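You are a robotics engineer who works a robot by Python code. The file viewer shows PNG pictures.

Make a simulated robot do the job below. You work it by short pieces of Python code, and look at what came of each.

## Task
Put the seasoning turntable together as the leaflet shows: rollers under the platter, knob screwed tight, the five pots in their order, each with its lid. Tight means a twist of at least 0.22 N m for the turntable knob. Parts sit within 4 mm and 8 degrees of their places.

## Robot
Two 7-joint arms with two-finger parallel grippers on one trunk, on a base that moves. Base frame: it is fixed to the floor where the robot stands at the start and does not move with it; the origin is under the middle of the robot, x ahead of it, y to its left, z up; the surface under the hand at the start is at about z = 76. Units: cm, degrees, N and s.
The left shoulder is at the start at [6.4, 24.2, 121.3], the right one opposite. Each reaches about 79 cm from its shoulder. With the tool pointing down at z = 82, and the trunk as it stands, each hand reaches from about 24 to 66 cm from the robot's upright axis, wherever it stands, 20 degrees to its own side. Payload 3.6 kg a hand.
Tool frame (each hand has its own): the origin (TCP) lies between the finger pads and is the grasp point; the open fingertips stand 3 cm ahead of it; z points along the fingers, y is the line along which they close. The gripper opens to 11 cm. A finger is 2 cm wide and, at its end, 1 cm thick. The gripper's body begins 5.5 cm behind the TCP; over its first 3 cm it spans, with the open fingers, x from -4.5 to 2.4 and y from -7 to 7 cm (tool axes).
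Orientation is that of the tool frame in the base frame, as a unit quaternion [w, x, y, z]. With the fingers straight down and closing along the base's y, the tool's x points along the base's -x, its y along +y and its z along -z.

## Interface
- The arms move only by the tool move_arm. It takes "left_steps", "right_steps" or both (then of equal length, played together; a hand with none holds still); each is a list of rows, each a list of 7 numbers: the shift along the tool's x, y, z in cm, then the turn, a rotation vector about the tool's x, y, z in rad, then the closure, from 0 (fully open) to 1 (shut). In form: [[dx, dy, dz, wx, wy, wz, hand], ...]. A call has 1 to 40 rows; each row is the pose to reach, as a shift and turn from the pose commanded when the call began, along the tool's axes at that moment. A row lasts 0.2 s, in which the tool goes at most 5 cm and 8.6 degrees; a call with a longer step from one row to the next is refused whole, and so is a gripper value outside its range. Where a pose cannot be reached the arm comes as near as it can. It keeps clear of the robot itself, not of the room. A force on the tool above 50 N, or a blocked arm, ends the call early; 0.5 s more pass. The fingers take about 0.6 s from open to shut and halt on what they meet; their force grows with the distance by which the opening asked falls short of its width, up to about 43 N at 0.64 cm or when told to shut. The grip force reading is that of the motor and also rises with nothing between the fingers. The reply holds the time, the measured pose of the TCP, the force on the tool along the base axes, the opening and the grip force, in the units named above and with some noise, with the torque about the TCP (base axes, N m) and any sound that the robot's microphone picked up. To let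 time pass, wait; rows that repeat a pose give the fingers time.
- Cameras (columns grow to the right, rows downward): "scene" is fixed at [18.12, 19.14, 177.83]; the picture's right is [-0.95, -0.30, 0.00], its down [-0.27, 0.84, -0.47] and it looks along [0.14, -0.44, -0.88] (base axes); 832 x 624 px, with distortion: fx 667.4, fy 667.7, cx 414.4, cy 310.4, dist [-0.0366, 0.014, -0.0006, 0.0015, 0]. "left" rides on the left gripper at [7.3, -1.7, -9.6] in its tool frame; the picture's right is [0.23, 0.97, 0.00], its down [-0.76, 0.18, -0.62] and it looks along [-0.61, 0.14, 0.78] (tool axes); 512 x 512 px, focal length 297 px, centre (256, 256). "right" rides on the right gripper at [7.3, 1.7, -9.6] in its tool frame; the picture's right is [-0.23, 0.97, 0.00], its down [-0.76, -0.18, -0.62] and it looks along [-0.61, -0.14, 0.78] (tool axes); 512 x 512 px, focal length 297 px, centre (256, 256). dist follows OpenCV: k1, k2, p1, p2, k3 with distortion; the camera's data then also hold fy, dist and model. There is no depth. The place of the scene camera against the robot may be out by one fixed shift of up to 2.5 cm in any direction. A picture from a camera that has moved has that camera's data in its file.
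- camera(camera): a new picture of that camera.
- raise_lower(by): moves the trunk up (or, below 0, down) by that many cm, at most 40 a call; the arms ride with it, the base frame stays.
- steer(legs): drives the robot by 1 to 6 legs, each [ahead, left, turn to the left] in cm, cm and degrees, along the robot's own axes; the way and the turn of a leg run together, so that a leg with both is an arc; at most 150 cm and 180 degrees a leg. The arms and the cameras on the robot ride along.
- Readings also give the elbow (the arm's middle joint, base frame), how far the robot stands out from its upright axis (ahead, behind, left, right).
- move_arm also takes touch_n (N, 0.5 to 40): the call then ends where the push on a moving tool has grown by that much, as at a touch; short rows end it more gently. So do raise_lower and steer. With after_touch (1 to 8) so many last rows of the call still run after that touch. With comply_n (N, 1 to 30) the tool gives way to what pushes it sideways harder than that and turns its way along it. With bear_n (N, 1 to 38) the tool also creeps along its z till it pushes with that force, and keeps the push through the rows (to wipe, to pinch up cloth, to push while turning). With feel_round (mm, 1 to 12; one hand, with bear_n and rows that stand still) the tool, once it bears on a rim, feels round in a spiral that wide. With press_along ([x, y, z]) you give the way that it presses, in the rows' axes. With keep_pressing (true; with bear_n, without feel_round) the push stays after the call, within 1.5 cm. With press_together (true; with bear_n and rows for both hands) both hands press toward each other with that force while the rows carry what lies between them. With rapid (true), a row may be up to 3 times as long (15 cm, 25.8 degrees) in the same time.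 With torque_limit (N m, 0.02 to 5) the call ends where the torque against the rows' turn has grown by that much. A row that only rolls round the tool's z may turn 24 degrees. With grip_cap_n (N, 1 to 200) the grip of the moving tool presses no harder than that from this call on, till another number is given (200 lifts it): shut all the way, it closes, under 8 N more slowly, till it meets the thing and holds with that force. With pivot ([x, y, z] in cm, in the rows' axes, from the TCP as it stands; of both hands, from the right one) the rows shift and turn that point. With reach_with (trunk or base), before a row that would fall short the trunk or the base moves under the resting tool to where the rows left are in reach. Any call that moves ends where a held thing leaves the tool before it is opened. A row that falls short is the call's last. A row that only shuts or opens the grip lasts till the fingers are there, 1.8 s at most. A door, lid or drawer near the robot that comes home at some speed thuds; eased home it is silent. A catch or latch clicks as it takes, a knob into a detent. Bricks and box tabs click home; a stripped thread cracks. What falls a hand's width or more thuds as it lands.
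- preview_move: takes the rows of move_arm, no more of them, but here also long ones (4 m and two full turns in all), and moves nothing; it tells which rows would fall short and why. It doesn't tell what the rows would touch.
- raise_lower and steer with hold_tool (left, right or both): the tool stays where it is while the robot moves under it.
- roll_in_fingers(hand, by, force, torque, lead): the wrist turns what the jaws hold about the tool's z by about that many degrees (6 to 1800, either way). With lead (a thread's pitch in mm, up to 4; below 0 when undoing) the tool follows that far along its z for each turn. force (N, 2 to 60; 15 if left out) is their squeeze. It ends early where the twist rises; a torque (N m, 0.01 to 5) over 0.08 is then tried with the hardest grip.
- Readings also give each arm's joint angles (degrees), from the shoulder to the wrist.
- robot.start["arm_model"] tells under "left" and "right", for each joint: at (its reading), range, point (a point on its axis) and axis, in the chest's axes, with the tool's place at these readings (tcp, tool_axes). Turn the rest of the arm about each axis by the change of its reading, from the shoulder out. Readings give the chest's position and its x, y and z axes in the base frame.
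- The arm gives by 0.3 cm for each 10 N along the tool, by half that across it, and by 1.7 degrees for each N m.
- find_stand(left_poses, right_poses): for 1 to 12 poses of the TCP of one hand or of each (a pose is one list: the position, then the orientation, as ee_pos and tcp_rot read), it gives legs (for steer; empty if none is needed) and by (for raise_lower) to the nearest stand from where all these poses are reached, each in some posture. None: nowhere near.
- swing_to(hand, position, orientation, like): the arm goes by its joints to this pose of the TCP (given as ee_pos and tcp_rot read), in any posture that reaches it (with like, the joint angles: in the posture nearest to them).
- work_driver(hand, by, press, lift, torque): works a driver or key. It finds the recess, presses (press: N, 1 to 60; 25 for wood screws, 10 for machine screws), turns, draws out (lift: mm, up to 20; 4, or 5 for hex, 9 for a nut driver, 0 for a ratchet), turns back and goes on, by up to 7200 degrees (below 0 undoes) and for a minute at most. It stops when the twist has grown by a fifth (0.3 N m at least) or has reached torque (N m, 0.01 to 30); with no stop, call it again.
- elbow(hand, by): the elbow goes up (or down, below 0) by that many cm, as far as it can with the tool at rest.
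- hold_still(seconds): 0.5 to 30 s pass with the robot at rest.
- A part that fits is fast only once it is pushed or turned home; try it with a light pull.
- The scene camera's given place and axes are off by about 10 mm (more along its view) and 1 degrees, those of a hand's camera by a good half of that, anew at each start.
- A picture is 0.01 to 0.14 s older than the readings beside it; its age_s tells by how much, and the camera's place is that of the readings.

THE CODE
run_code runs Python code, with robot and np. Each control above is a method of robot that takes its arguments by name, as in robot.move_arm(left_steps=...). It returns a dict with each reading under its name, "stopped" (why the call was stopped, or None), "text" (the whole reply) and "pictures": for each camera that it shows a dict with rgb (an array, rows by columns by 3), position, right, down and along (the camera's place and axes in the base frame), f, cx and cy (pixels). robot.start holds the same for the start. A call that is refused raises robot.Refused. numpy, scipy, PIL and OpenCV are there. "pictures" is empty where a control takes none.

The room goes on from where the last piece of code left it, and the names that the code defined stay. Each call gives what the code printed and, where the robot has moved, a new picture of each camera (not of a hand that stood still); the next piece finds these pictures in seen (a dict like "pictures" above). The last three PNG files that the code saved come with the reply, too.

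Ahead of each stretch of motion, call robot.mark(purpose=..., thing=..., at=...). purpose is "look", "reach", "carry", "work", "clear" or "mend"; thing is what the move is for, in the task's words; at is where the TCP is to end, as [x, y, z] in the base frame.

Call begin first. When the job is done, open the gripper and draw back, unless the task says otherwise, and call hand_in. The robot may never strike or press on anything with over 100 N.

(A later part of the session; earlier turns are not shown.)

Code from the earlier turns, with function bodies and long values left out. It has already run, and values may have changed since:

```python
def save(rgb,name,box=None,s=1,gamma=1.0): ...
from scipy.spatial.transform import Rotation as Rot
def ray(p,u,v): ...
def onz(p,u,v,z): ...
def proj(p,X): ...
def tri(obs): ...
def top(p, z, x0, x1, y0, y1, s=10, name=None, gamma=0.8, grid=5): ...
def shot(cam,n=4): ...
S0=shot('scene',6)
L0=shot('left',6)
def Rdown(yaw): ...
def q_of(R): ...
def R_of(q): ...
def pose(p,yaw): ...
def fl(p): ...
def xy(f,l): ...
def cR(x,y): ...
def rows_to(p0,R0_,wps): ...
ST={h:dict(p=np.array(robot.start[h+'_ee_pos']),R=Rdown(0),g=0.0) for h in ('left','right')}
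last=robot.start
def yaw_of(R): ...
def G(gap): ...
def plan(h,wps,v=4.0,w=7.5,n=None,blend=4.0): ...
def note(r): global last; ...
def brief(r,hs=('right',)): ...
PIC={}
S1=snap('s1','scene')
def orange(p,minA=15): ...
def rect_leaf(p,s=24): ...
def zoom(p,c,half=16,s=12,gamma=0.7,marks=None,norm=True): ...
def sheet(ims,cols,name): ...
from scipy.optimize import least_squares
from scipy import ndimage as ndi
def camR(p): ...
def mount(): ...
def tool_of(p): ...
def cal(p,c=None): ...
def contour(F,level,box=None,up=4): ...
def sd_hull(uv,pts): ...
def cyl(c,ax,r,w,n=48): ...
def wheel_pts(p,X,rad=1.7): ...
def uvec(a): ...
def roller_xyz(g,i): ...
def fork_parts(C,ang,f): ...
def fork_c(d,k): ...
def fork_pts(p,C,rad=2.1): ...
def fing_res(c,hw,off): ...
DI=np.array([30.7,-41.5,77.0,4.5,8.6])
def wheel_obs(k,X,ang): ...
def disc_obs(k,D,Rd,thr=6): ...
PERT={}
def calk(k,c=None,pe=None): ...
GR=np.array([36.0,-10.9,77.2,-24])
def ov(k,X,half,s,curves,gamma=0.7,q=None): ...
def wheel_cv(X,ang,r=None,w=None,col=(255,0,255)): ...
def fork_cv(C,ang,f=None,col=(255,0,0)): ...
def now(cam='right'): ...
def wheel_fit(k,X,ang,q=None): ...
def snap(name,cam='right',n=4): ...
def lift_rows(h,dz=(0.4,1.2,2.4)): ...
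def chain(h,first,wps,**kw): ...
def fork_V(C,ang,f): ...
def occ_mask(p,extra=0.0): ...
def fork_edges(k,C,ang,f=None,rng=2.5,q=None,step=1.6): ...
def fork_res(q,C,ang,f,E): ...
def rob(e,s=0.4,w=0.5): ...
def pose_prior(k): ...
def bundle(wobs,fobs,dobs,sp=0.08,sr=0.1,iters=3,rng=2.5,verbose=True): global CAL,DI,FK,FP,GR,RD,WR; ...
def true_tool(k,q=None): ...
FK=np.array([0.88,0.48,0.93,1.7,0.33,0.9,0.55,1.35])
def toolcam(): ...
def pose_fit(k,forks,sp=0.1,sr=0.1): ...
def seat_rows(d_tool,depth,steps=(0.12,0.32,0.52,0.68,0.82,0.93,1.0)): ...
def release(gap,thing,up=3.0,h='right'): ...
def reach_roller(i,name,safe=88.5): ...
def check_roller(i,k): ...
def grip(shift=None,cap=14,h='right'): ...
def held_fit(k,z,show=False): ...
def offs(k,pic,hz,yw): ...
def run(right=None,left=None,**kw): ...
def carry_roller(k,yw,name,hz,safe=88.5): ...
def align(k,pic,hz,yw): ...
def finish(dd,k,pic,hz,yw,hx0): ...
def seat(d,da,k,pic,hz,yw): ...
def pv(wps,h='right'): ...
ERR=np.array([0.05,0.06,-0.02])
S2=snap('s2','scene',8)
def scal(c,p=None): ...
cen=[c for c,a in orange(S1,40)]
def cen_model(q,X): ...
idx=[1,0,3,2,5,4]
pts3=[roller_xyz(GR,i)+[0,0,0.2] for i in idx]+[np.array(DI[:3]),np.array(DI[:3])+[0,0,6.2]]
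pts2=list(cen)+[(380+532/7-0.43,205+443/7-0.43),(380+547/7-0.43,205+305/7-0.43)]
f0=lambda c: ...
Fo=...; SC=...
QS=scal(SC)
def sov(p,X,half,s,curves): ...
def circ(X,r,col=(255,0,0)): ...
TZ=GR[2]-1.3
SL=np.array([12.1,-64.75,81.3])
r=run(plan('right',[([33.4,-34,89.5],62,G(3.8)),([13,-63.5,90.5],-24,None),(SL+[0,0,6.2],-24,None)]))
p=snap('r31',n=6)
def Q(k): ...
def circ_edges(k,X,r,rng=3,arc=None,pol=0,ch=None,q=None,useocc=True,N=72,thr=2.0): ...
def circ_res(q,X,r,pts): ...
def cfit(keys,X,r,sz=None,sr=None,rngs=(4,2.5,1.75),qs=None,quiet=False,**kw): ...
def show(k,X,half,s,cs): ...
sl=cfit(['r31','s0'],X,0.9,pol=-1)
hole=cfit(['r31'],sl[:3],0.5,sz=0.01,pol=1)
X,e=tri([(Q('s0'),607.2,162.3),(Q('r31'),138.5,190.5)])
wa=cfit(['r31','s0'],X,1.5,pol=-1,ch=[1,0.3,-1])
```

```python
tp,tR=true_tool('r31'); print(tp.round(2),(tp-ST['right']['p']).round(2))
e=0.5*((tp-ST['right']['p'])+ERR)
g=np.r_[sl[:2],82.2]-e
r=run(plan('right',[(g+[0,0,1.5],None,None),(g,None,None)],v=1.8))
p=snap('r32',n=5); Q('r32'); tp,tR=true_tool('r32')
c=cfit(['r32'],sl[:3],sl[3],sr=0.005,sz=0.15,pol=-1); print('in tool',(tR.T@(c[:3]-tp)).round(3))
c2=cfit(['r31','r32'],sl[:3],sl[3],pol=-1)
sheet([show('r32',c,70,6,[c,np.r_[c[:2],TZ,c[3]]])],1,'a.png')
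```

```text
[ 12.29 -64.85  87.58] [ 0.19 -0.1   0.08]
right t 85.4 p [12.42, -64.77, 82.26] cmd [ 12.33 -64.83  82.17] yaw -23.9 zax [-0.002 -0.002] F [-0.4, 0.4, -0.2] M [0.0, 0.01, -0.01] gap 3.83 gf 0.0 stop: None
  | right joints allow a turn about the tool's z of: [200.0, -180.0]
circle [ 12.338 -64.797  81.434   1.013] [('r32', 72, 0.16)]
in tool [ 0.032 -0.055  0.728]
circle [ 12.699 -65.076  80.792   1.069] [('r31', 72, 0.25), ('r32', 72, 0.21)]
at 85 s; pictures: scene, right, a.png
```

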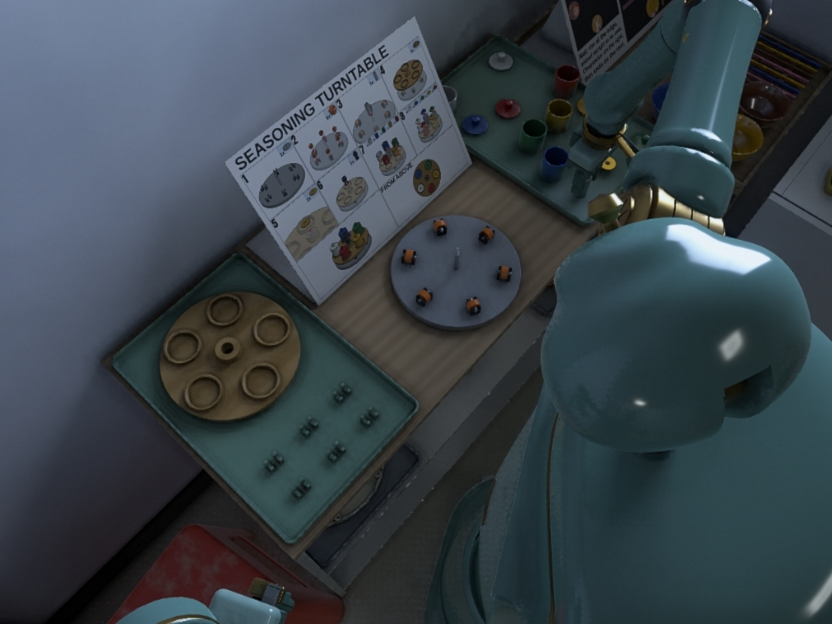

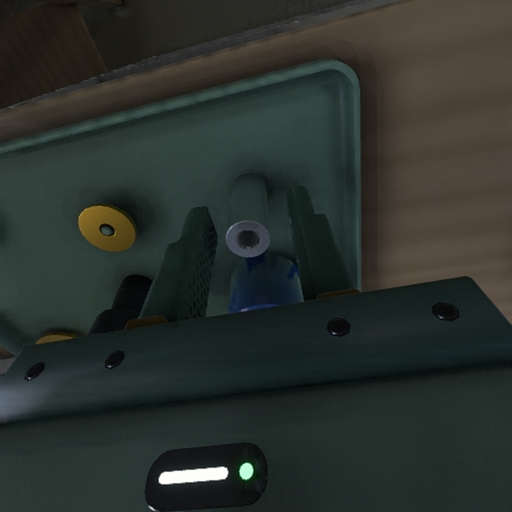

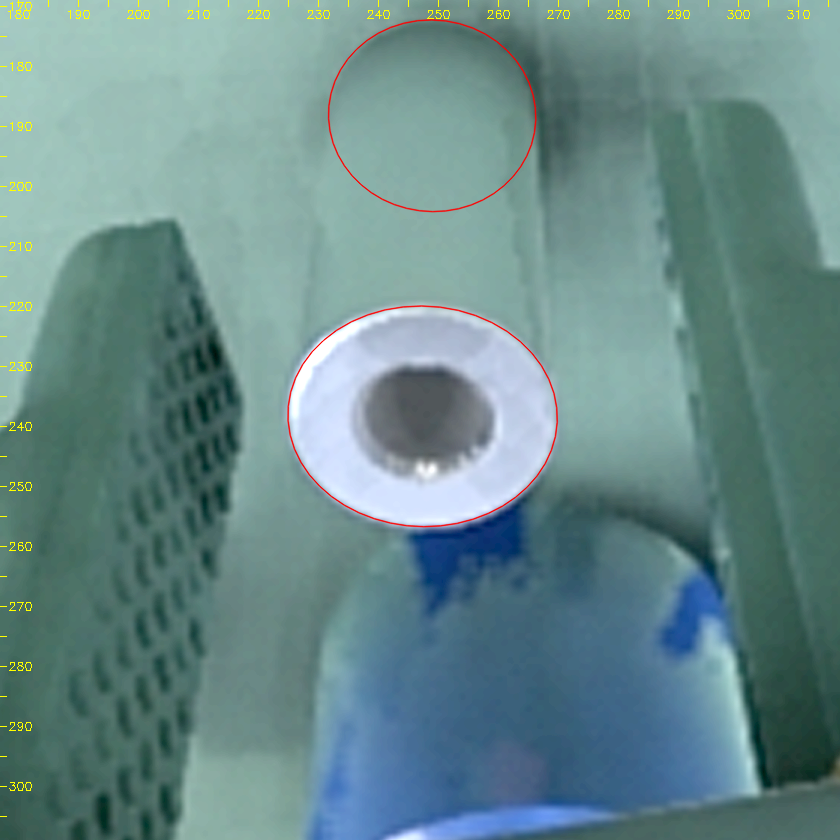

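```python
r=grip(cap=16)
if abs(r['right_finger_gap']-2.0)<0.25:
    POST=np.array(DI[:3])+[0,0,6.2]; g=POST+[0,0,5.85+0.9]-Rdown(-24)@[0.03,0,0]-ERR; p0=ST['right']['p']
    robot.mark(purpose='carry',thing='sleeve',at=[POST[0],POST[1],83.3])
    t=chain('right',lift_rows('right'),[(p0+[0.5,0.5,9],None,None),(g+[-0.8,-1,3.2],None,None),(g+[0,0,1.0],None,None)],blend=3)
    t+=[(g+[0,0,z],t[-1][1],t[-1][2]) for z in (0.4,0.1,0)]
    r=run(t); p=snap('r33',n=5); tp,tR=pose_fit('r33',range(6))
    c=cfit(['r33'],tp+tR@[0.03,0,0.73],1.013,sr=0.005,sz=0.1,pol=-1,useocc=False,arc=(0,180)); ct=tR.T@(c[:3]-tp); print('top in tool',ct.round(3))
    B=tp+tR@(ct+[0,0,5.12]); print('bottom-post',(Rdown(-24).T@(B-POST)).round(3))
    sheet([show('r33',B+[0,0,1],70,7,[c,np.r_[B,1.0],np.r_[POST,0.3],np.r_[DI[:3],0.4]])],1,'a.png')
```

```text
right t 88.3 p [12.47, -64.78, 82.31] cmd [ 12.33 -64.83  82.17] yaw -23.9 zax [-0.004 -0.001] F [-1.3, -0.7, 0.6] M [-0.02, 0.03, 0.01] gap 1.84 gf 12.4 stop: None
  | right joints allow a turn about the tool's z of: [200.0, -180.0]
right t 92.1 p [30.59, -41.11, 90.32] cmd [ 30.31 -41.19  90.4 ] yaw -24.0 zax [ 0.002 -0.   ] F [-0.1, 0.0, -0.7] M [0.0, 0.04, -0.01] gap 1.84 gf 13.0 stop: None
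  | right joints allow a turn about the tool's z of: [100.0, -250.0]
r33 forks [(0, 8), (1, 45), (2, 34), (3, 44), (4, 37)] res 0.23 pert [ 0.02  0.05  0.01  0.    0.02 -0.04] true-cmd [ 0.12  0.08 -0.12] yaw -24.03 zax [ 0.0028 -0.0008]
circle [ 30.394 -41.106  89.523   1.012] [('r33', 46, 0.18)]
top in tool [ 0.039 -0.012  0.75 ]
bottom-post [-0.066  0.035 -0.776]
at 92 s; pictures: scene, right, a.png
```

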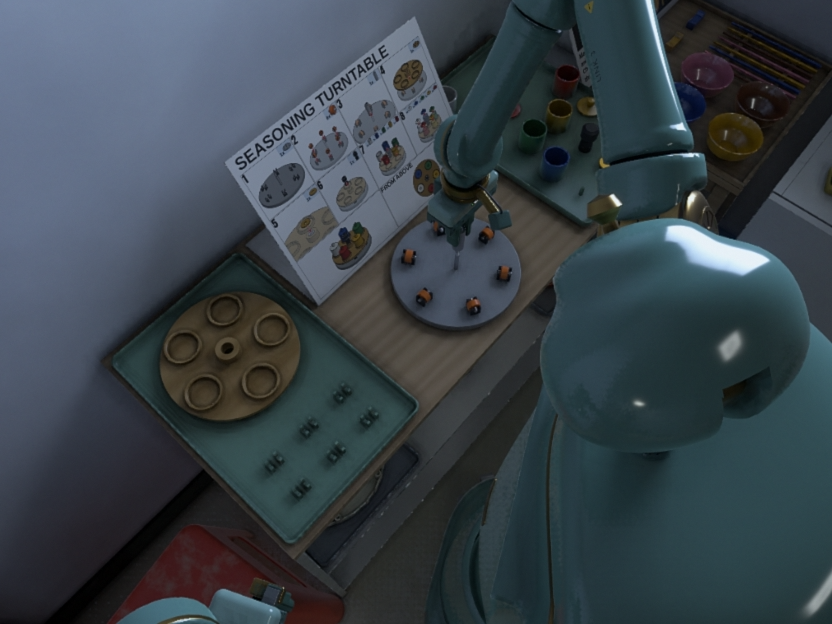

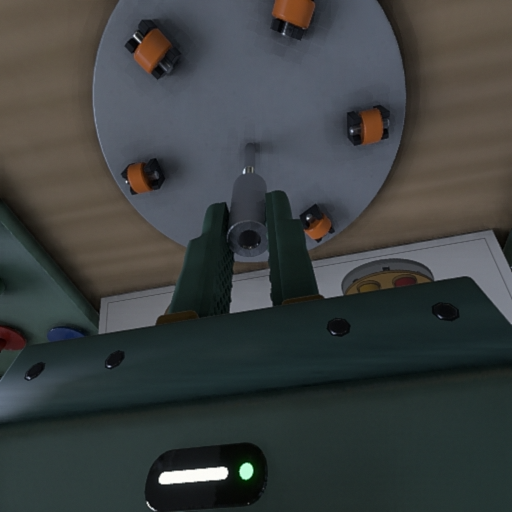

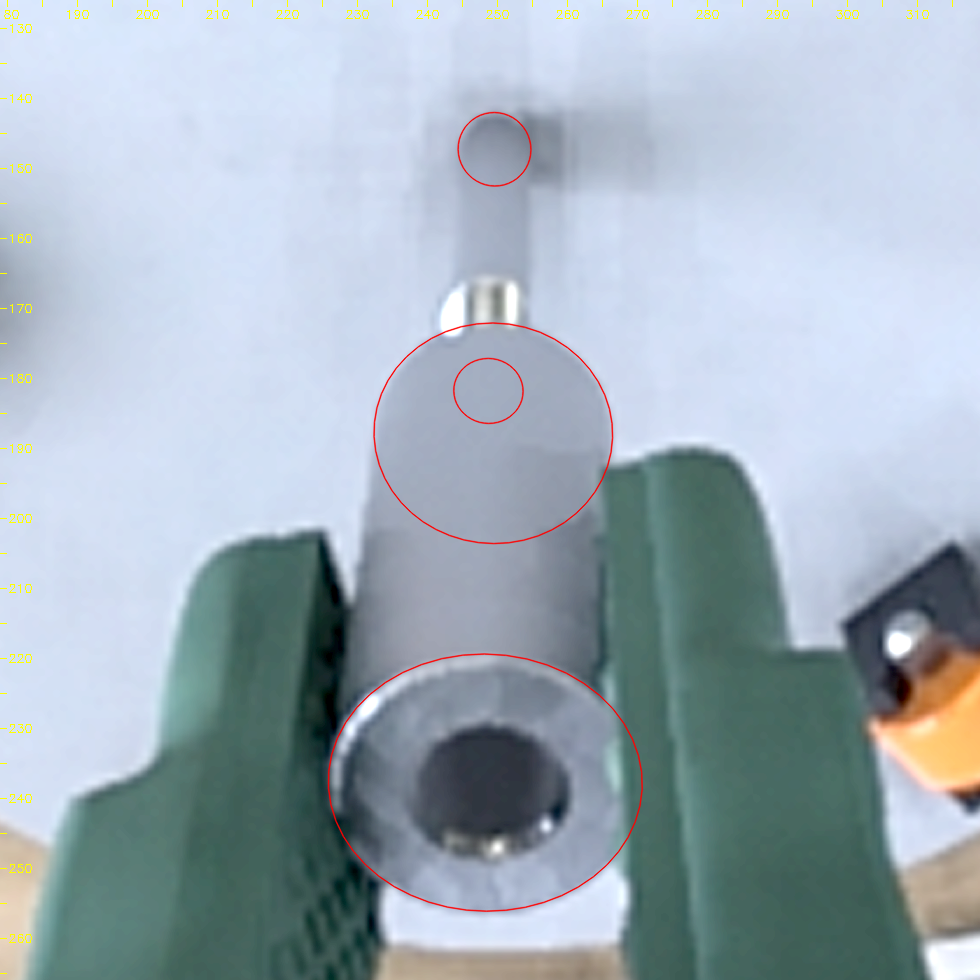

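```python
s=ST['right']; lat=s['R']@np.array([0.05,-0.03,0])
rows=[(s['p']+lat+[0,0,-z],s['R'],s['g']) for z in (0.25,0.55,0.85,1.15,1.5,2.0,2.5,3,3.5,4,4.5,5,5.5,6,6.4,6.7,6.9,7.05)]
r=run(rows,touch_n=6); p=snap('r34',n=4); tp,tR=pose_fit('r34',range(6)); print('bottom z',(tp+tR@[0,0,5.87])[2]-DI[2])
sheet([zoom(p,(250,210),70,6)],1,'a.png')
```

```text
right t 96.1 p [30.32, -41.15, 83.29] cmd [ 30.25 -41.19  83.35] yaw -24.0 zax [ 0.002 -0.   ] F [1.2, 0.3, -0.7] M [0.04, -0.03, 0.01] gap 1.84 gf 12.6 stop: None
  | right joints allow a turn about the tool's z of: [80.0, -330.0]
r34 forks [(0, 13), (1, 83), (3, 79), (4, 64)] res 0.22 pert [-0.01 -0.    0.01 -0.01  0.01  0.06] true-cmd [ 0.1   0.07 -0.02] yaw -24.06 zax [ 0.0027 -0.002 ]
bottom z 0.027618095487284222
at 96 s; pictures: scene, right, a.png
```

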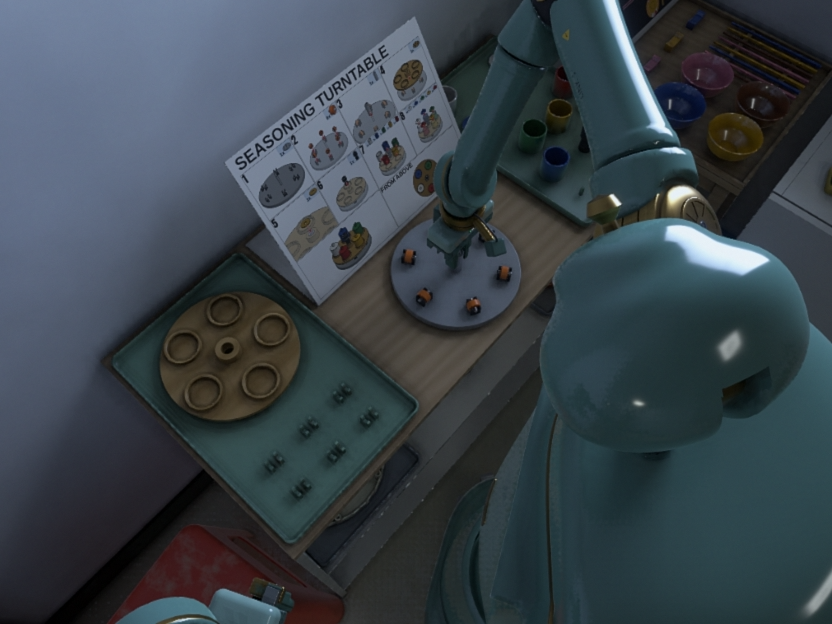

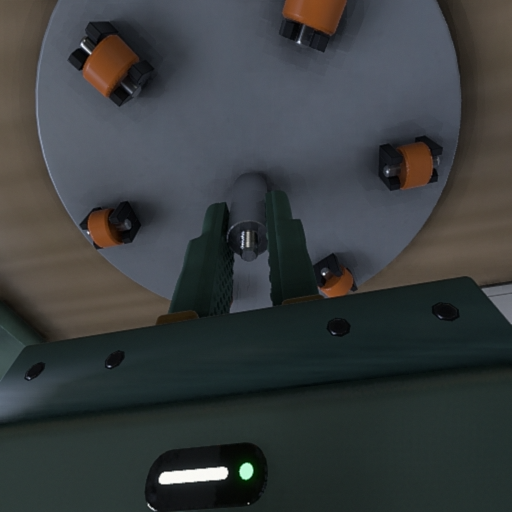

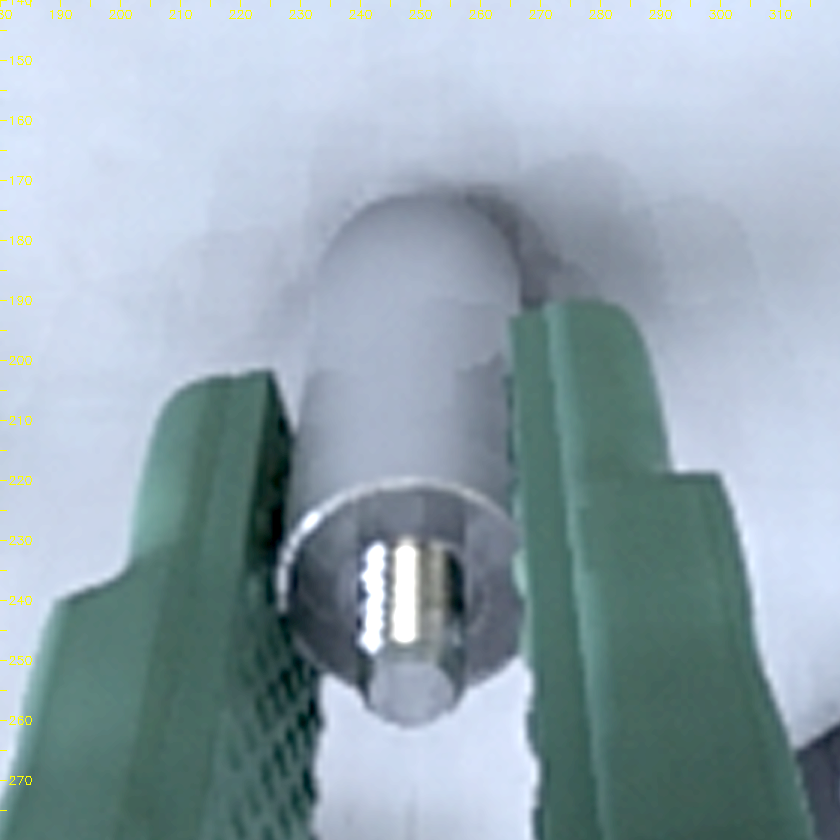

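```python
release(4.2,'sleeve',up=4.0)
QS=Q('s1')
X,e=tri([(QS,227,347.7),(L0,197.5,195.5)]); print('hub top',X,e)
for k in ('r0','r1','r2','r3','r9','r18','r27'): Q(k)
pl=cfit(['s1'],np.r_[onz(QS,229.5,355.5,77.3)],11.5,sz=0.01,pol=-1,ch=[1,0,-1],rngs=(3,3,2)); 
pl=cfit(['s1','r0','r1','r2','r9','r18','r27'],pl[:3],pl[3],pol=-1,ch=[1,0,-1],rngs=(8,5,3,2),arc=(95,180))
hub=cfit(['s1'],onz(QS,227,347.7,X[2]),2.2,sz=0.01,pol=-1); hh=cfit(['s1'],hub[:3],1.1,sz=0.01,pol=1)
sheet([show('s1',pl,80,5,[pl,hub,hh]),show('r2',pl+[-5,0,0,0],100,4,[pl,hub,hh])],2,'a.png')
save(PIC['r18']['rgb'],'b.png',(0,100,200,400),3,0.7)
```

```text
right t 97.7 p [30.26, -41.1, 87.58] cmd [ 30.25 -41.19  87.35] yaw -24.0 zax [ 0.002 -0.   ] F [-0.1, -0.4, 0.2] M [0.01, 0.01, 0.01] gap 4.24 gf 0.1 stop: None
  | right joints allow a turn about the tool's z of: [80.0, -290.0]
hub top [ 61.76090125 -14.44695328  78.3772008 ] [array([1.4, 1.5]), array([-0.9,  1.4])]
circle [ 61.73  -14.288  77.3    11.671] [('s1', 72, 0.23)]
circle [ 61.345 -13.986  78.398  11.493] [('s1', 34, 0.1), ('r0', 8, 0.06)]
circle [ 62.081 -14.58   78.377   2.027] [('s1', 72, 0.1)]
circle [ 62.102 -14.607  78.377   1.032] [('s1', 72, 0.06)]
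at 98 s; pictures: scene, right, a.png, b.png
```

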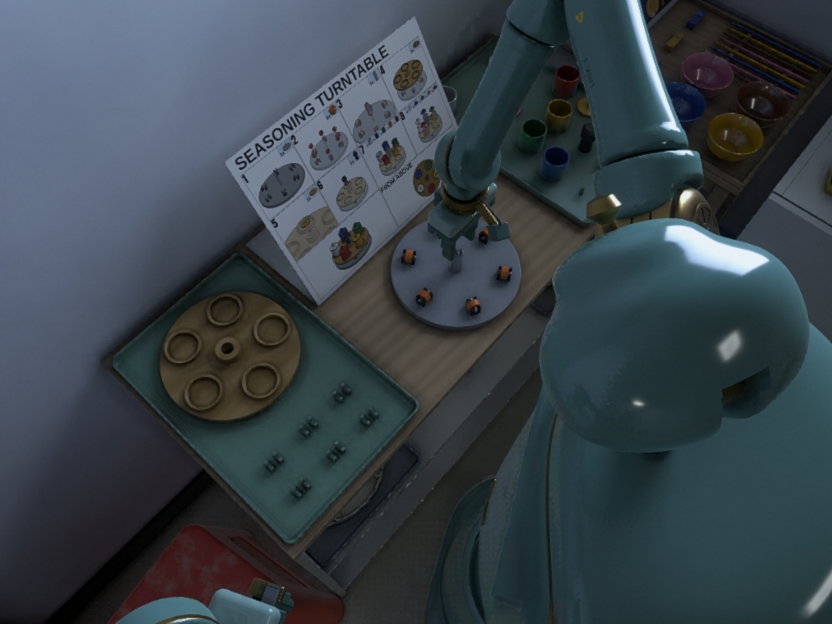

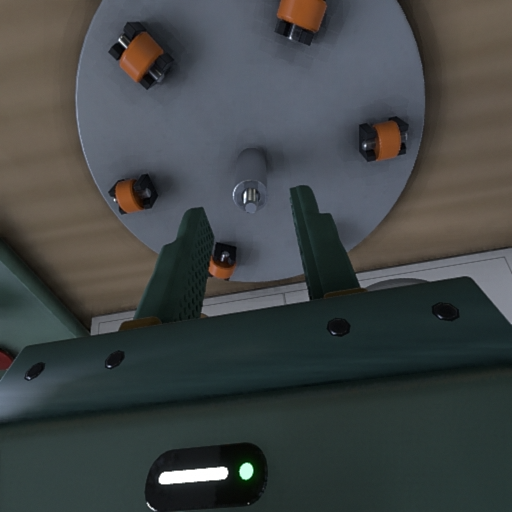

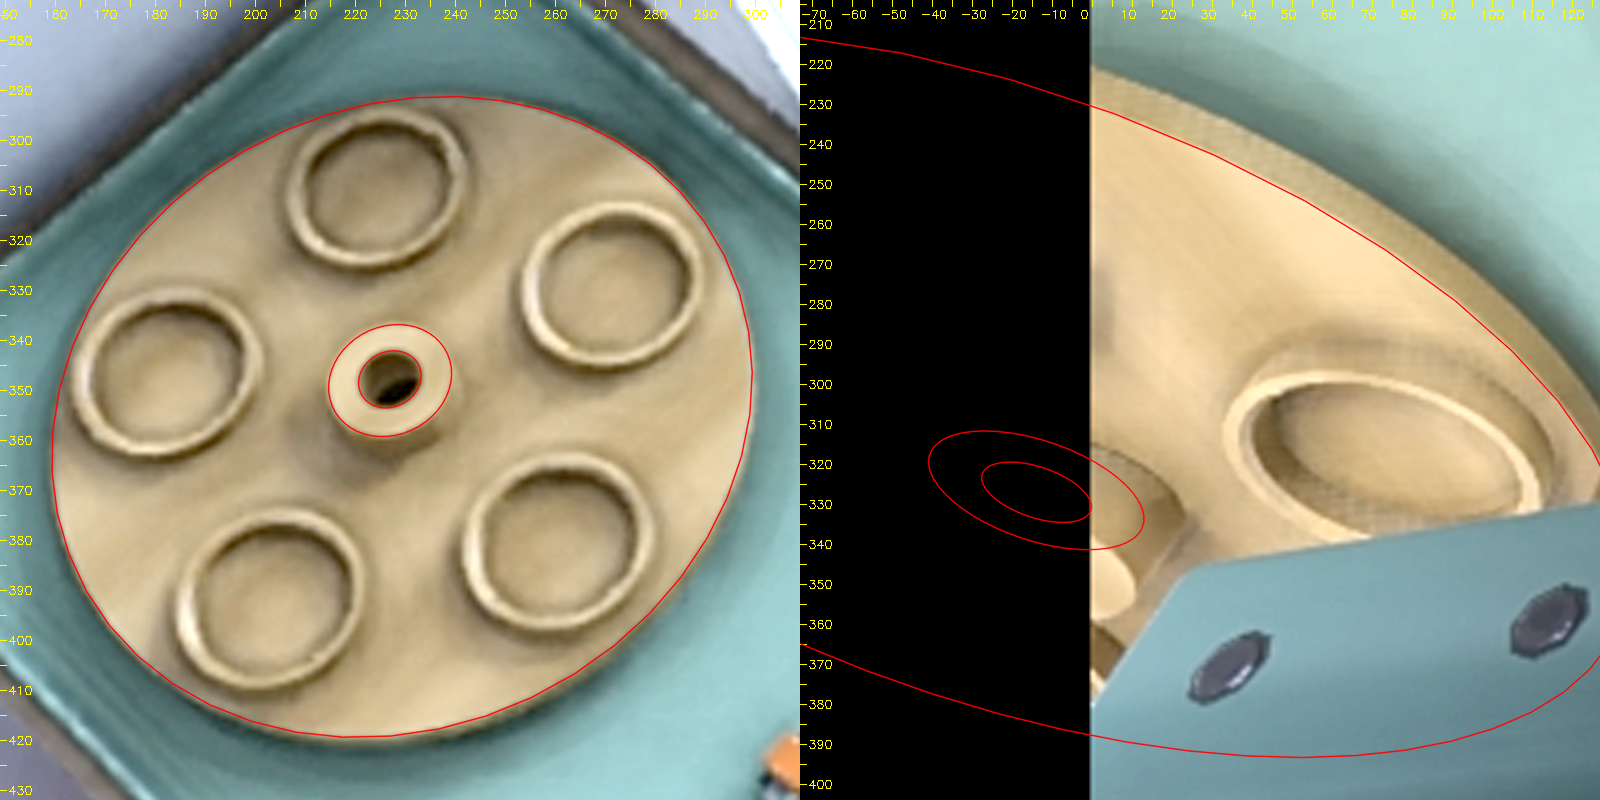

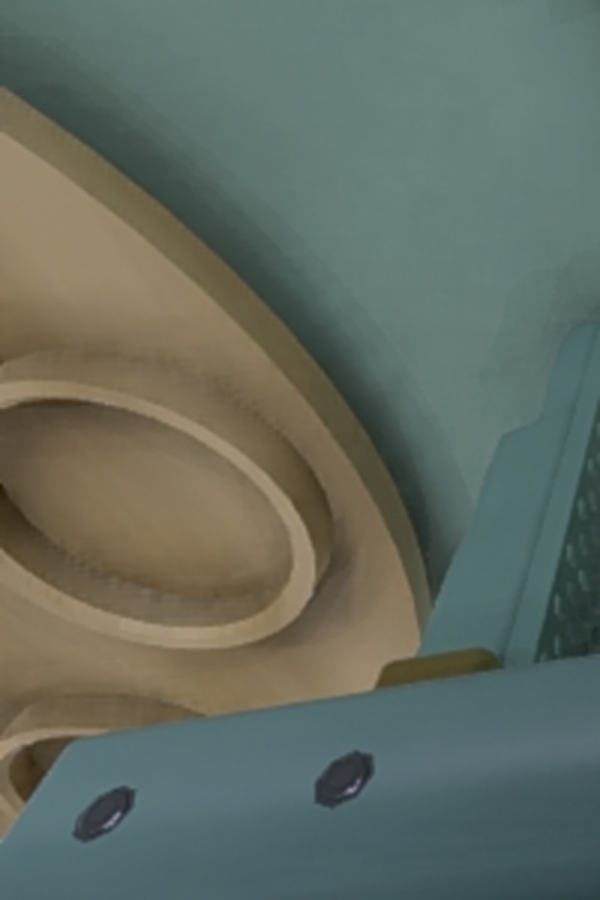

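```python
PL=np.array([61.35,-14.0,80.0]); 
pv([([31,-40,89],-24),([58,-15,88.5],-10),([61.35,-14,85.5],-10),([61.35,-14,81.6],-10),([61.35,-14,88],-10),([44,-14,90],-10),([30.3,-41.1,91],-10),([30.3,-41.1,84],-10)])
robot.mark(purpose='reach',thing='platter',at=[61.35,-14.0,81.7])
r=run(plan('right',[([31,-40,89.3],-24,None),([57,-15,89],-10,G(5.8)),(PL+[0,0,5.5]-ERR,-10,None)]))
p=snap('r35',n=5); Q('r35'); print(r['right_elbow'],r['right_joint angles'],r['chest position'])
hub=cfit(['r35','s1'],PL,2.0,pol=-1,rngs=(6,3,2)); 
pl=cfit(['r35','s1'],pl[:3],11.5,pol=-1,ch=[1,0,-1],rngs=(6,3,2),arc=(0,180))
sheet([show('r35',hub,200,2.5,[pl,hub]) if False else show('r35',hub,160,3,[pl,hub])],1,'a.png')
```

```text
every row is in reach
right t 99.9 p [48.13, -23.41, 89.17] cmd [ 61.3  -14.06  85.52] yaw -14.8 zax [ 0.004 -0.001] F [0.6, -0.2, 1.1] M [0.01, -0.02, 0.01] gap 5.31 gf 0.0 stop: None
  | right hand out of reach, approached as far as the arm can: row 8 (row 8: joint 1, 2 at its end (1 is at the shoulder); short by 1.7 cm and 1.0 degrees) / right joints allow a turn about the tool's z of: [80.0, -250.0]
[32.96, -39.49, 126.86] [-67.2, 146.9, 40.1, 98.0, 115.3, -56.2, 84.8] [4.49, -0.0, 121.86]
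circle [ 61.298 -13.962  80.238   1.997] [('r35', 72, 0.19), ('s1', 72, 0.14)]
circle [ 61.441 -14.039  77.974  11.58 ] [('r35', 26, 1.07), ('s1', 72, 0.25)]
at 100 s; pictures: scene, right, a.png
```

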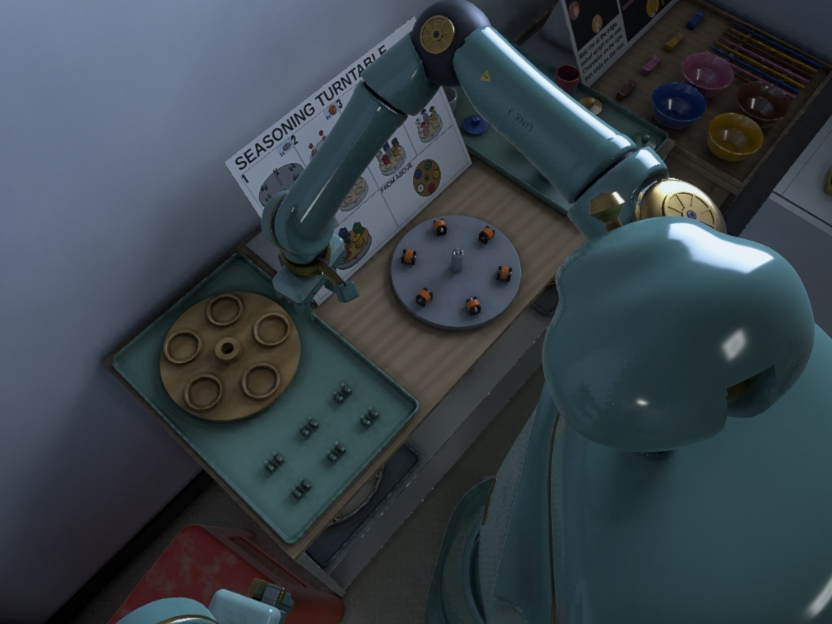

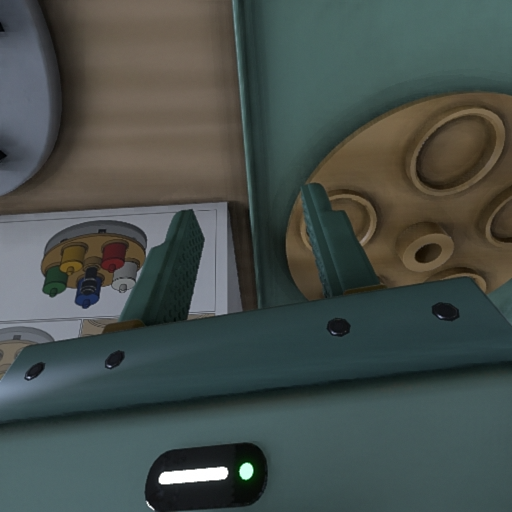

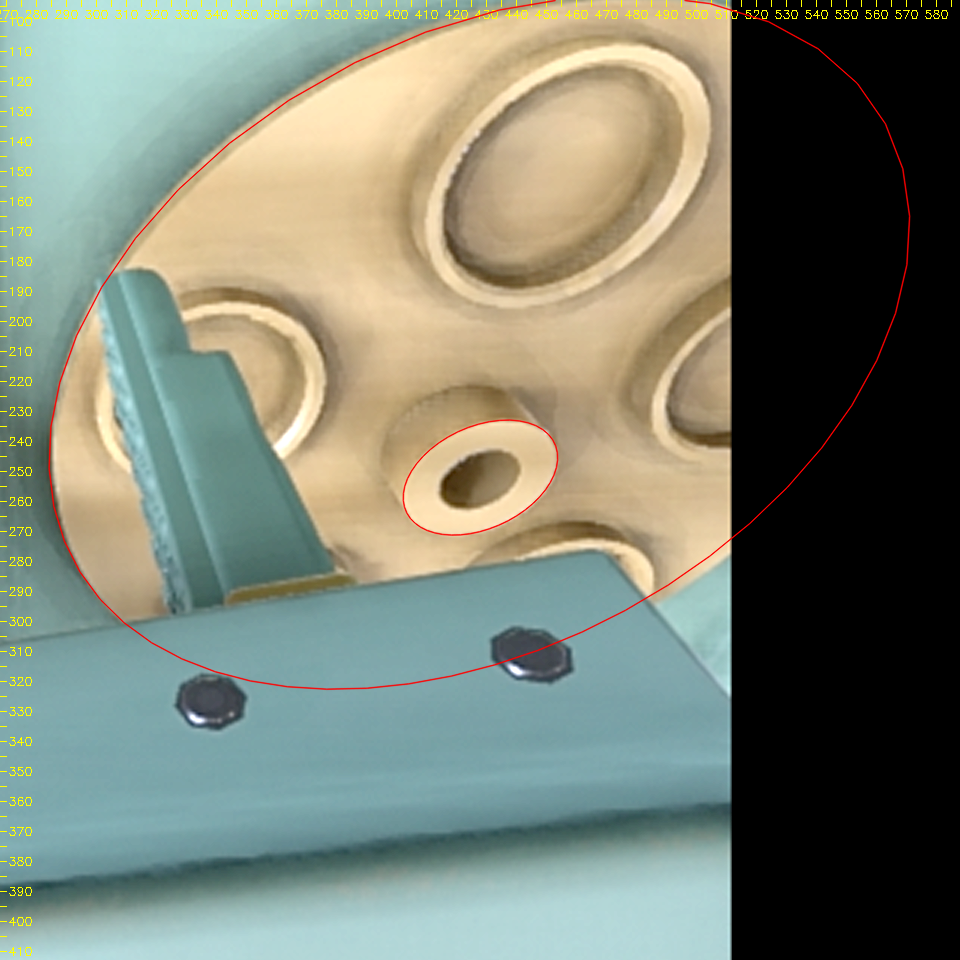

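```python
AM=robot.start['arm_model']
def fk(h,qd,r=None,full=False):
    m=AM[h]; r=r or last; Cp=np.array(r['chest position']); CR=np.array(r['chest axes']).T
    R=np.eye(3); t=np.zeros(3); pts=[]
    for a0,qq,pt,ax in zip(m['at'],qd,m['point'],m['axis']):
        pt=np.array(pt); ax=np.array(ax)/np.linalg.norm(ax); pts.append(Cp+CR@(R@pt+t))
        Rj=Rot.from_rotvec(ax*np.radians(qq-a0)).as_matrix(); t=t+R@(pt-Rj@pt); R=R@Rj
    p=Cp+CR@(R@np.array(m['tcp'])+t); Rt=CR@R@np.array(m['tool_axes']).T
    return (p,Rt,np.array(pts)) if full else (p,Rt)
def ik(h,p,R,q0,w=0.002,r=None):
    lo,hi=np.array(AM[h]['range']).T; q0=np.clip(q0,lo+0.5,hi-0.5)
    def f(q):
        pp,RR=fk(h,q,r); return np.r_[pp-p,20*Rot.from_matrix(R.T@RR).as_rotvec(),w*(q-q0)]
    s=least_squares(f,q0,bounds=(lo,hi)); return s.x,np.linalg.norm(s.fun[:6])
qn=np.array(last['right_joint angles']); p_,R_,pts=fk('right',qn,full=True); print(p_,yaw_of(R_),pts[3],last['right_ee_pos'])
ST['right'].update(p=np.array(last['right_ee_pos'])-ERR,R=R_of(last['right_tcp_rot']),g=G(5.31))
def sim(q0,q1,n=12,show=False):
    P_=[];out=[]
    for a in np.linspace(0,1,n):
        p,R,pts=fk('right',q0+(q1-q0)*a,full=True); tip=p+3*R[:,2]; out.append(np.r_[tip,fl(tip),np.degrees(np.arccos(-R[2,2])),pts[3]])
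    out=np.array(out)
    if show: print(out.round(0))
    A,B=out[0,:3],out[-1,:3]; e=(B-A)/max(np.linalg.norm(B-A),1e-6); t=np.clip((out[:,:3]-A)@e,0,np.linalg.norm(B-A)); dev=np.linalg.norm(out[:,:3]-A-t[:,None]*e,axis=1).max()
    return dev,out[:,2].min(),out[:,5].max()
for tgt,yw_ in (([61.3,-14,88],-10),([45,-22,100],-10),([35,-35,100],-10),([30,-40,100],-10),([28,-42,96],-10),([30,-40,100],30)):
    for like in ([60,20,-50,60,80,-110,90],[60,70,-60,120,140,-120,100],[100,70,-100,120,150,-90,100],[10,80,-30,120,120,-100,100]):
        q,e=ik('right',np.array(tgt,float),Rdown(yw_),np.array(like,float))
        print(tgt,yw_,q.round(0),round(e,2),np.round(sim(qn,q),1))
```

```text
[ 48.16778776 -23.39880505  89.1887272 ] -14.819104152983027 [ 33.1543224  -39.60418907 126.94566944] [48.13, -23.41, 89.17]
[61.3, -14, 88] -10 [  68.    7.  -51.   45.   82. -111.   74.] 0.0 [48.3 71.2 21.7]
[61.3, -14, 88] -10 [  77.   11.  -75.   45.   99. -100.   74.] 0.0 [46.6 70.6 18.1]
[61.3, -14, 88] -10 [  88.   10. -108.   45.  122.  -84.   68.] 0.0 [44.9 69.1 26.5]
[61.3, -14, 88] -10 [  70.    8.  -56.   45.   86. -109.   74.] 0.0 [47.8 71.1 20.9]
[45, -22, 100] -10 [  75.   47.  -68.  111.  123. -126.  114.] 0.0 [32.6 86.2 13.6]
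[45, -22, 100] -10 [  74.   47.  -66.  111.  123. -127.  115.] 0.0 [32.6 86.2 13.6]
[45, -22, 100] -10 [ 103.   49. -102.  111.  120.  -98.  102.] 0.0 [33.7 86.2 18.3]
[45, -22, 100] -10 [  68.   44.  -58.  111.  126. -136.  120.] 0.0 [32.5 86.2 13.5]
[35, -35, 100] -10 [  56.   80.  -51.  130.  121. -114.   95.] 0.0 [15.7 86.2 15.6]
[35, -35, 100] -10 [  59.   80.  -55.  130.  121. -113.   95.] 0.0 [16.1 86.2 15.9]
[35, -35, 100] -10 [ 101.   82. -100.  130.  119. -103.   91.] 0.0 [20.7 86.2 19.4]
[35, -35, 100] -10 [  37.   75.  -29.  130.  124. -124.  100.] 0.0 [13.3 86.2 13.8]
[30, -40, 100] -10 [ 59.  98. -61. 135. 117. -97.  78.] 0.0 [14.7 86.2 18.7]
[30, -40, 100] -10 [ 64.  97. -65. 135. 117. -98.  78.] 0.0 [15.2 86.2 19.3]
[30, -40, 100] -10 [ 100.   97.  -99.  135.  118. -104.   81.] 0.0 [18.5 86.2 23. ]
[30, -40, 100] -10 [ 28. 103. -34. 135. 115. -86.  74.] 0.0 [11.5 86.2 14.5]
[28, -42, 96] -10 [ 57. 102. -70. 134. 106. -84.  69.] 0.0 [16.8 86.2 20.7]
[28, -42, 96] -10 [ 62. 101. -75. 134. 106. -86.  70.] 0.0 [17.4 86.2 21.4]
[28, -42, 96] -10 [  97.  101. -105.  134.  108.  -95.   72.] 0.0 [20.9 86.2 26. ]
[28, -42, 96] -10 [ 27. 107. -45. 134. 105. -72.  67.] 0.0 [13.1 86.2 16.2]
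[30, -40, 100] 30 [ 60.  98. -62. 135. 117. -97.  38.] 0.0 [14.9 86.2 18.9]
[30, -40, 100] 30 [ 65.  97. -67. 135. 117. -98.  38.] 0.0 [15.3 86.2 19.5]
[30, -40, 100] 30 [ 102.   97. -101.  135.  118. -104.   41.] 0.0 [18.7 86.2 23.1]
[30, -40, 100] 30 [ 30. 102. -36. 135. 115. -88.  34.] 0.0 [11.8 86.2 14.8]
at 100 s; pictures: none, as the robot has not moved
```

```python
for tgt in ([35,-35,100],[36,-33,98],[37,-32,100]):
  for like in ([50,70,-45,125,122,-120,98],[35,65,-25,125,122,-125,100]):
    q,e=ik('right',np.array(tgt,float),Rdown(-10),np.array(like,float)); print(tgt,q.round(0),e,np.round(sim(qn,q),1))
q,e=ik('right',np.array([36,-33,99.]),Rdown(-10),np.array([45,70,-40,125,122,-120,98.])); print(q.round(1)); print(sim(qn,q,show=True))
# hand body against the leaflet plane
worst=99
for a in np.linspace(0,1,30):
    p,R,pts=fk('right',qn+(q-qn)*a,full=True)
    B=np.array([(x,y,z) for x in (-5,9) for y in (-8,8) for z in (-14,-5.5)]+[(x,y,3) for x in (-1,1) for y in (-4,4)])@R.T+p
    for b in B:
        f_,l_=fl(b)
        if -52<l_<-2 and b[2]<108: worst=min(worst,57.7+0.53*(b[2]-75.7)-f_)
print('leaflet clearance',worst)
```

```text
[35, -35, 100] [  49.   78.  -43.  130.  122. -117.   97.] 0.00029788711697072644 [14.8 86.2 14.9]
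[35, -35, 100] [  34.   73.  -26.  130.  125. -127.  102.] 0.00011913439885520596 [13.  86.2 13.6]
[36, -33, 98] [  48.   72.  -45.  129.  118. -119.  100.] 0.00015006423211161142 [17.4 86.2 15. ]
[36, -33, 98] [  36.   67.  -30.  129.  122. -130.  105.] 0.0003293522083147609 [16.  86.2 14.1]
[37, -32, 100] [  55.   70.  -47.  128.  124. -124.  106.] 0.0003763088704868389 [18.2 86.2 14.6]
[37, -32, 100] [  45.   65.  -35.  128.  128. -134.  111.] 0.0008650147700693763 [17.2 86.2 13.8]
[  46.7   71.6  -41.2  129.2  121.5 -122.7  102.8]
[[ 48. -23.  86.  54.  -2.   1.  33. -40. 127.]
 [ 48. -32.  90.  57. -10.   7.  30. -43. 130.]
 [ 47. -39.  94.  59. -17.  12.  26. -46. 133.]
 [ 44. -45.  97.  58. -23.  14.  22. -49. 134.]
 [ 40. -48.  98.  56. -27.  15.  17. -51. 133.]
 [ 37. -50.  98.  54. -30.  13.  14. -53. 132.]
 [ 35. -49.  97.  52. -31.  11.  11. -54. 129.]
 [ 33. -47.  96.  50. -30.   8.   9. -55. 126.]
 [ 33. -45.  95.  48. -27.   6.   9. -55. 122.]
 [ 33. -41.  95.  47. -24.   5.  10. -55. 119.]
 [ 34. -37.  95.  47. -20.   3.  12. -54. 116.]
 [ 36. -33.  96.  46. -16.   0.  16. -53. 114.]]
(np.float64(16.697423050184227), np.float64(86.18886144027208), np.float64(14.50440580620392))
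leaflet clearance 7.045307675911715
at 100 s; pictures: none, as the robot has not moved
```

```python
_run=run
def run(right=None,left=None,check=True,**kw):
    if check and max(len(right or []),len(left or []))>3:
        a={h+'_steps':rows_to(ST[h]['p'],ST[h]['R'],t) for h,t in (('right',right),('left',left)) if t is not None}
        tx=robot.preview_move(**a)['text']
        if 'every row is in reach' not in tx: raise RuntimeError(tx)
    r=_run(right,left,**kw)
    for h,t in (('right',right),('left',left)):
        if t is not None:
            print('   joints',r[h+'_joint angles'],'elbow',r[h+'_elbow'])
            if h+' hand out of reach' in r['text']:
                ST[h].update(p=np.array(r[h+'_ee_pos'])-ERR,R=R_of(r[h+'_tcp_rot'])); raise RuntimeError('fell short')
    return r
robot.mark(purpose='mend',thing='platter',at=[36,-33,99])
r=robot.swing_to(hand='right',position=[36,-33,99],orientation=[float(x) for x in q_of(Rdown(-10))],like=[float(x) for x in q]); note(r)
ST['right'].update(p=np.array([36,-33,99.]),R=Rdown(-10)); brief(r); print(r['right_joint angles'],r['right_elbow'],r['chest position'])
PL=hub[:3].copy()
t=plan('right',[([55,-17,90],-10,G(5.8)),(PL+[0,0,6.5]-ERR,-10,None),(PL+[0,0,5]-ERR,-10,None)])
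print(robot.preview_move(right_steps=rows_to(ST['right']['p'],ST['right']['R'],t))['text'])
```

```text
right t 103.7 p [36.04, -33.09, 99.03] cmd [ 36. -33.  99.] yaw -10.2 zax [ 0.002 -0.002] F [0.6, 0.2, 0.0] M [0.01, -0.02, 0.0] gap 5.31 gf 0.1 stop: None
[47.0, 71.4, -40.5, 129.3, 122.6, -123.9, 103.9] [15.62, -53.17, 113.72] [4.38, 0.0, 121.62]
every row is in reach
at 104 s; pictures: scene, right
```

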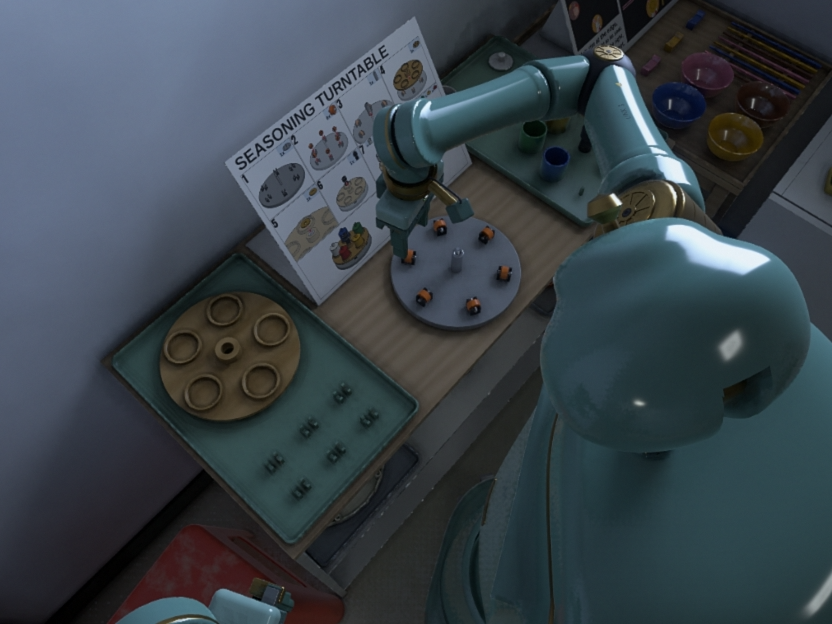

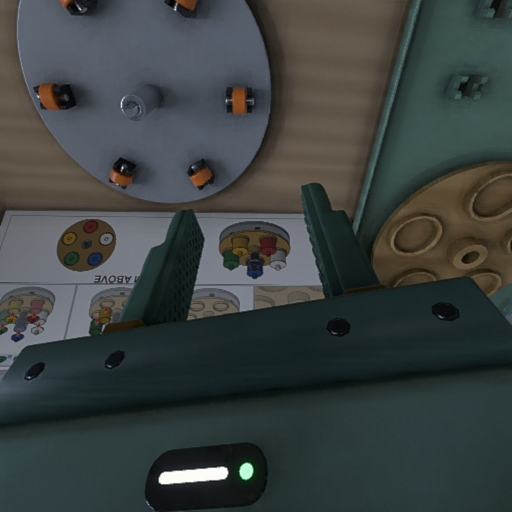

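```python
p=snap('r36',n=5); pose_fit('r36',range(6))
hub=cfit(['r35','r36','s1'],hub[:3],2.0,pol=-1); hh=cfit(['r35','r36','s1'],hub[:3],1.05,pol=1,sz=0.02)
rings=[]
for u,v in ((224.5,309.5),(271.5,329),(260,380.5),(203,391.5),(182,346.5)):
    X=onz(Q('s1'),u,v,79.2); c=cfit(['s1','r35','r36','r18'],X,2.55,pol=1,rngs=(2.5,2,1.5),sz=0.3,quiet=True,arc=(0,100)); o=cfit(['s1','r35','r36','r18'],c[:3],2.95,pol=-1,rngs=(2,1.5),sz=0.3,quiet=True); rings.append(o)
    print(c.round(2),o.round(2),np.hypot(*(o[:2]-hub[:2])).round(2),np.degrees(np.arctan2(*(o[:2]-hub[:2])[::-1])).round(1))
sheet([show('r35',hub+[-3,0,0,0],110,4,[hub,np.r_[hub[:2],78.45,2.0],np.r_[hub[:2],78.45,11.5]]+rings)],1,'a.png')
```

```text
r36 forks [(0, 20), (1, 30), (4, 32), (5, 25)] res 0.15 pert [-0.04 -0.13  0.01  0.05  0.01  0.02] true-cmd [ 0.02 -0.04  0.  ] yaw -10.31 zax [ 0.0023 -0.0028]
circle [ 61.332 -13.969  80.175   1.994] [('r35', 72, 0.28), ('r36', 72, 0.3), ('s1', 72, 0.12)]
circle [ 61.339 -13.967  80.181   1.026] [('r35', 72, 0.32), ('r36', 72, 0.32), ('s1', 72, 0.1)]
[ 65.15 -20.72  79.19   2.53] [ 65.19 -20.76  79.22   3.  ] 7.81 -60.4
[ 56.07 -19.78  79.2    2.61] [ 56.12 -19.74  79.21   3.01] 7.78 -132.1
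[ 54.26 -10.73  78.98   2.55] [ 54.27 -10.75  79.15   3.02] 7.76 155.5
[62.14 -6.23 79.21  2.57] [62.15 -6.22 79.35  2.99] 7.79 84.0
[ 68.91 -12.43  79.2    2.57] [ 68.98 -12.45  79.2    3.01] 7.8 11.2
at 104 s; pictures: a.png
```

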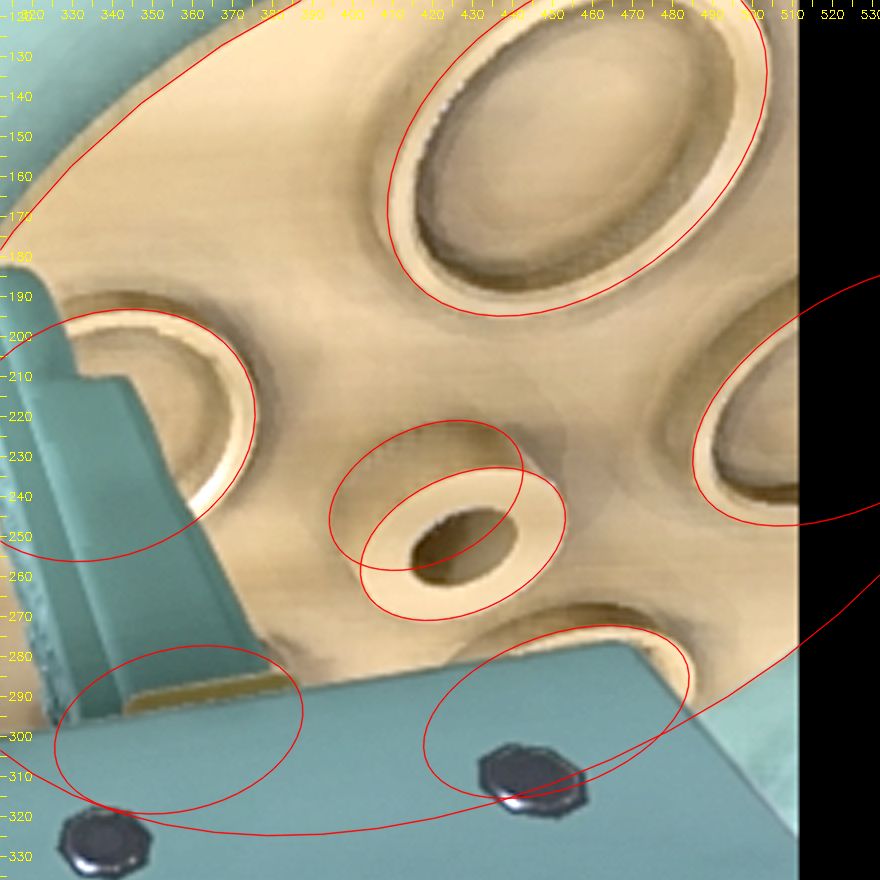

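```python
PL=hub[:3].copy(); g=np.r_[PL[:2],81.85]-ERR
robot.mark(purpose='reach',thing='platter',at=list(map(float,g)))
t=plan('right',[([56,-17,90.5],-10,G(5.8)),(g+[0,0,4.5],-10,None),(g+[0,0,1.3],-10,None)],blend=3); t+=[(g+[0,0,z],t[-1][1],t[-1][2]) for z in (0.45,0)]
r=run(t); p=snap('r37',n=5); Q('r37'); tp,tR=true_tool('r37')
c=cfit(['r37'],PL,1.995,sr=0.005,sz=0.15,pol=-1); print('in tool',(tR.T@(c[:3]-tp)).round(3)); h2=cfit(['r37'],c[:3],1.05,sz=0.005,pol=1)
sheet([show('r37',c,80,6,[c,h2,np.r_[c[:2],c[2]-1.65,c[3]]])],1,'a.png')
```

```text
right t 106.5 p [61.27, -14.08, 81.89] cmd [ 61.28 -14.03  81.87] yaw -10.1 zax [-0.002 -0.004] F [-0.8, -0.1, -0.3] M [0.01, 0.03, -0.01] gap 5.74 gf 0.0 stop: None
  | right joints allow a turn about the tool's z of: [110.0, -230.0]
   joints [67.3, 1.9, -51.7, 31.5, 74.2, -98.0, 62.8] elbow [34.54, -22.96, 107.34]
circle [ 61.333 -13.871  80.173   1.995] [('r37', 52, 0.17)]
in tool [-0.074  0.226  1.795]
circle [ 61.35  -13.877  80.173   1.057] [('r37', 72, 0.09)]
at 107 s; pictures: scene, right, a.png
```

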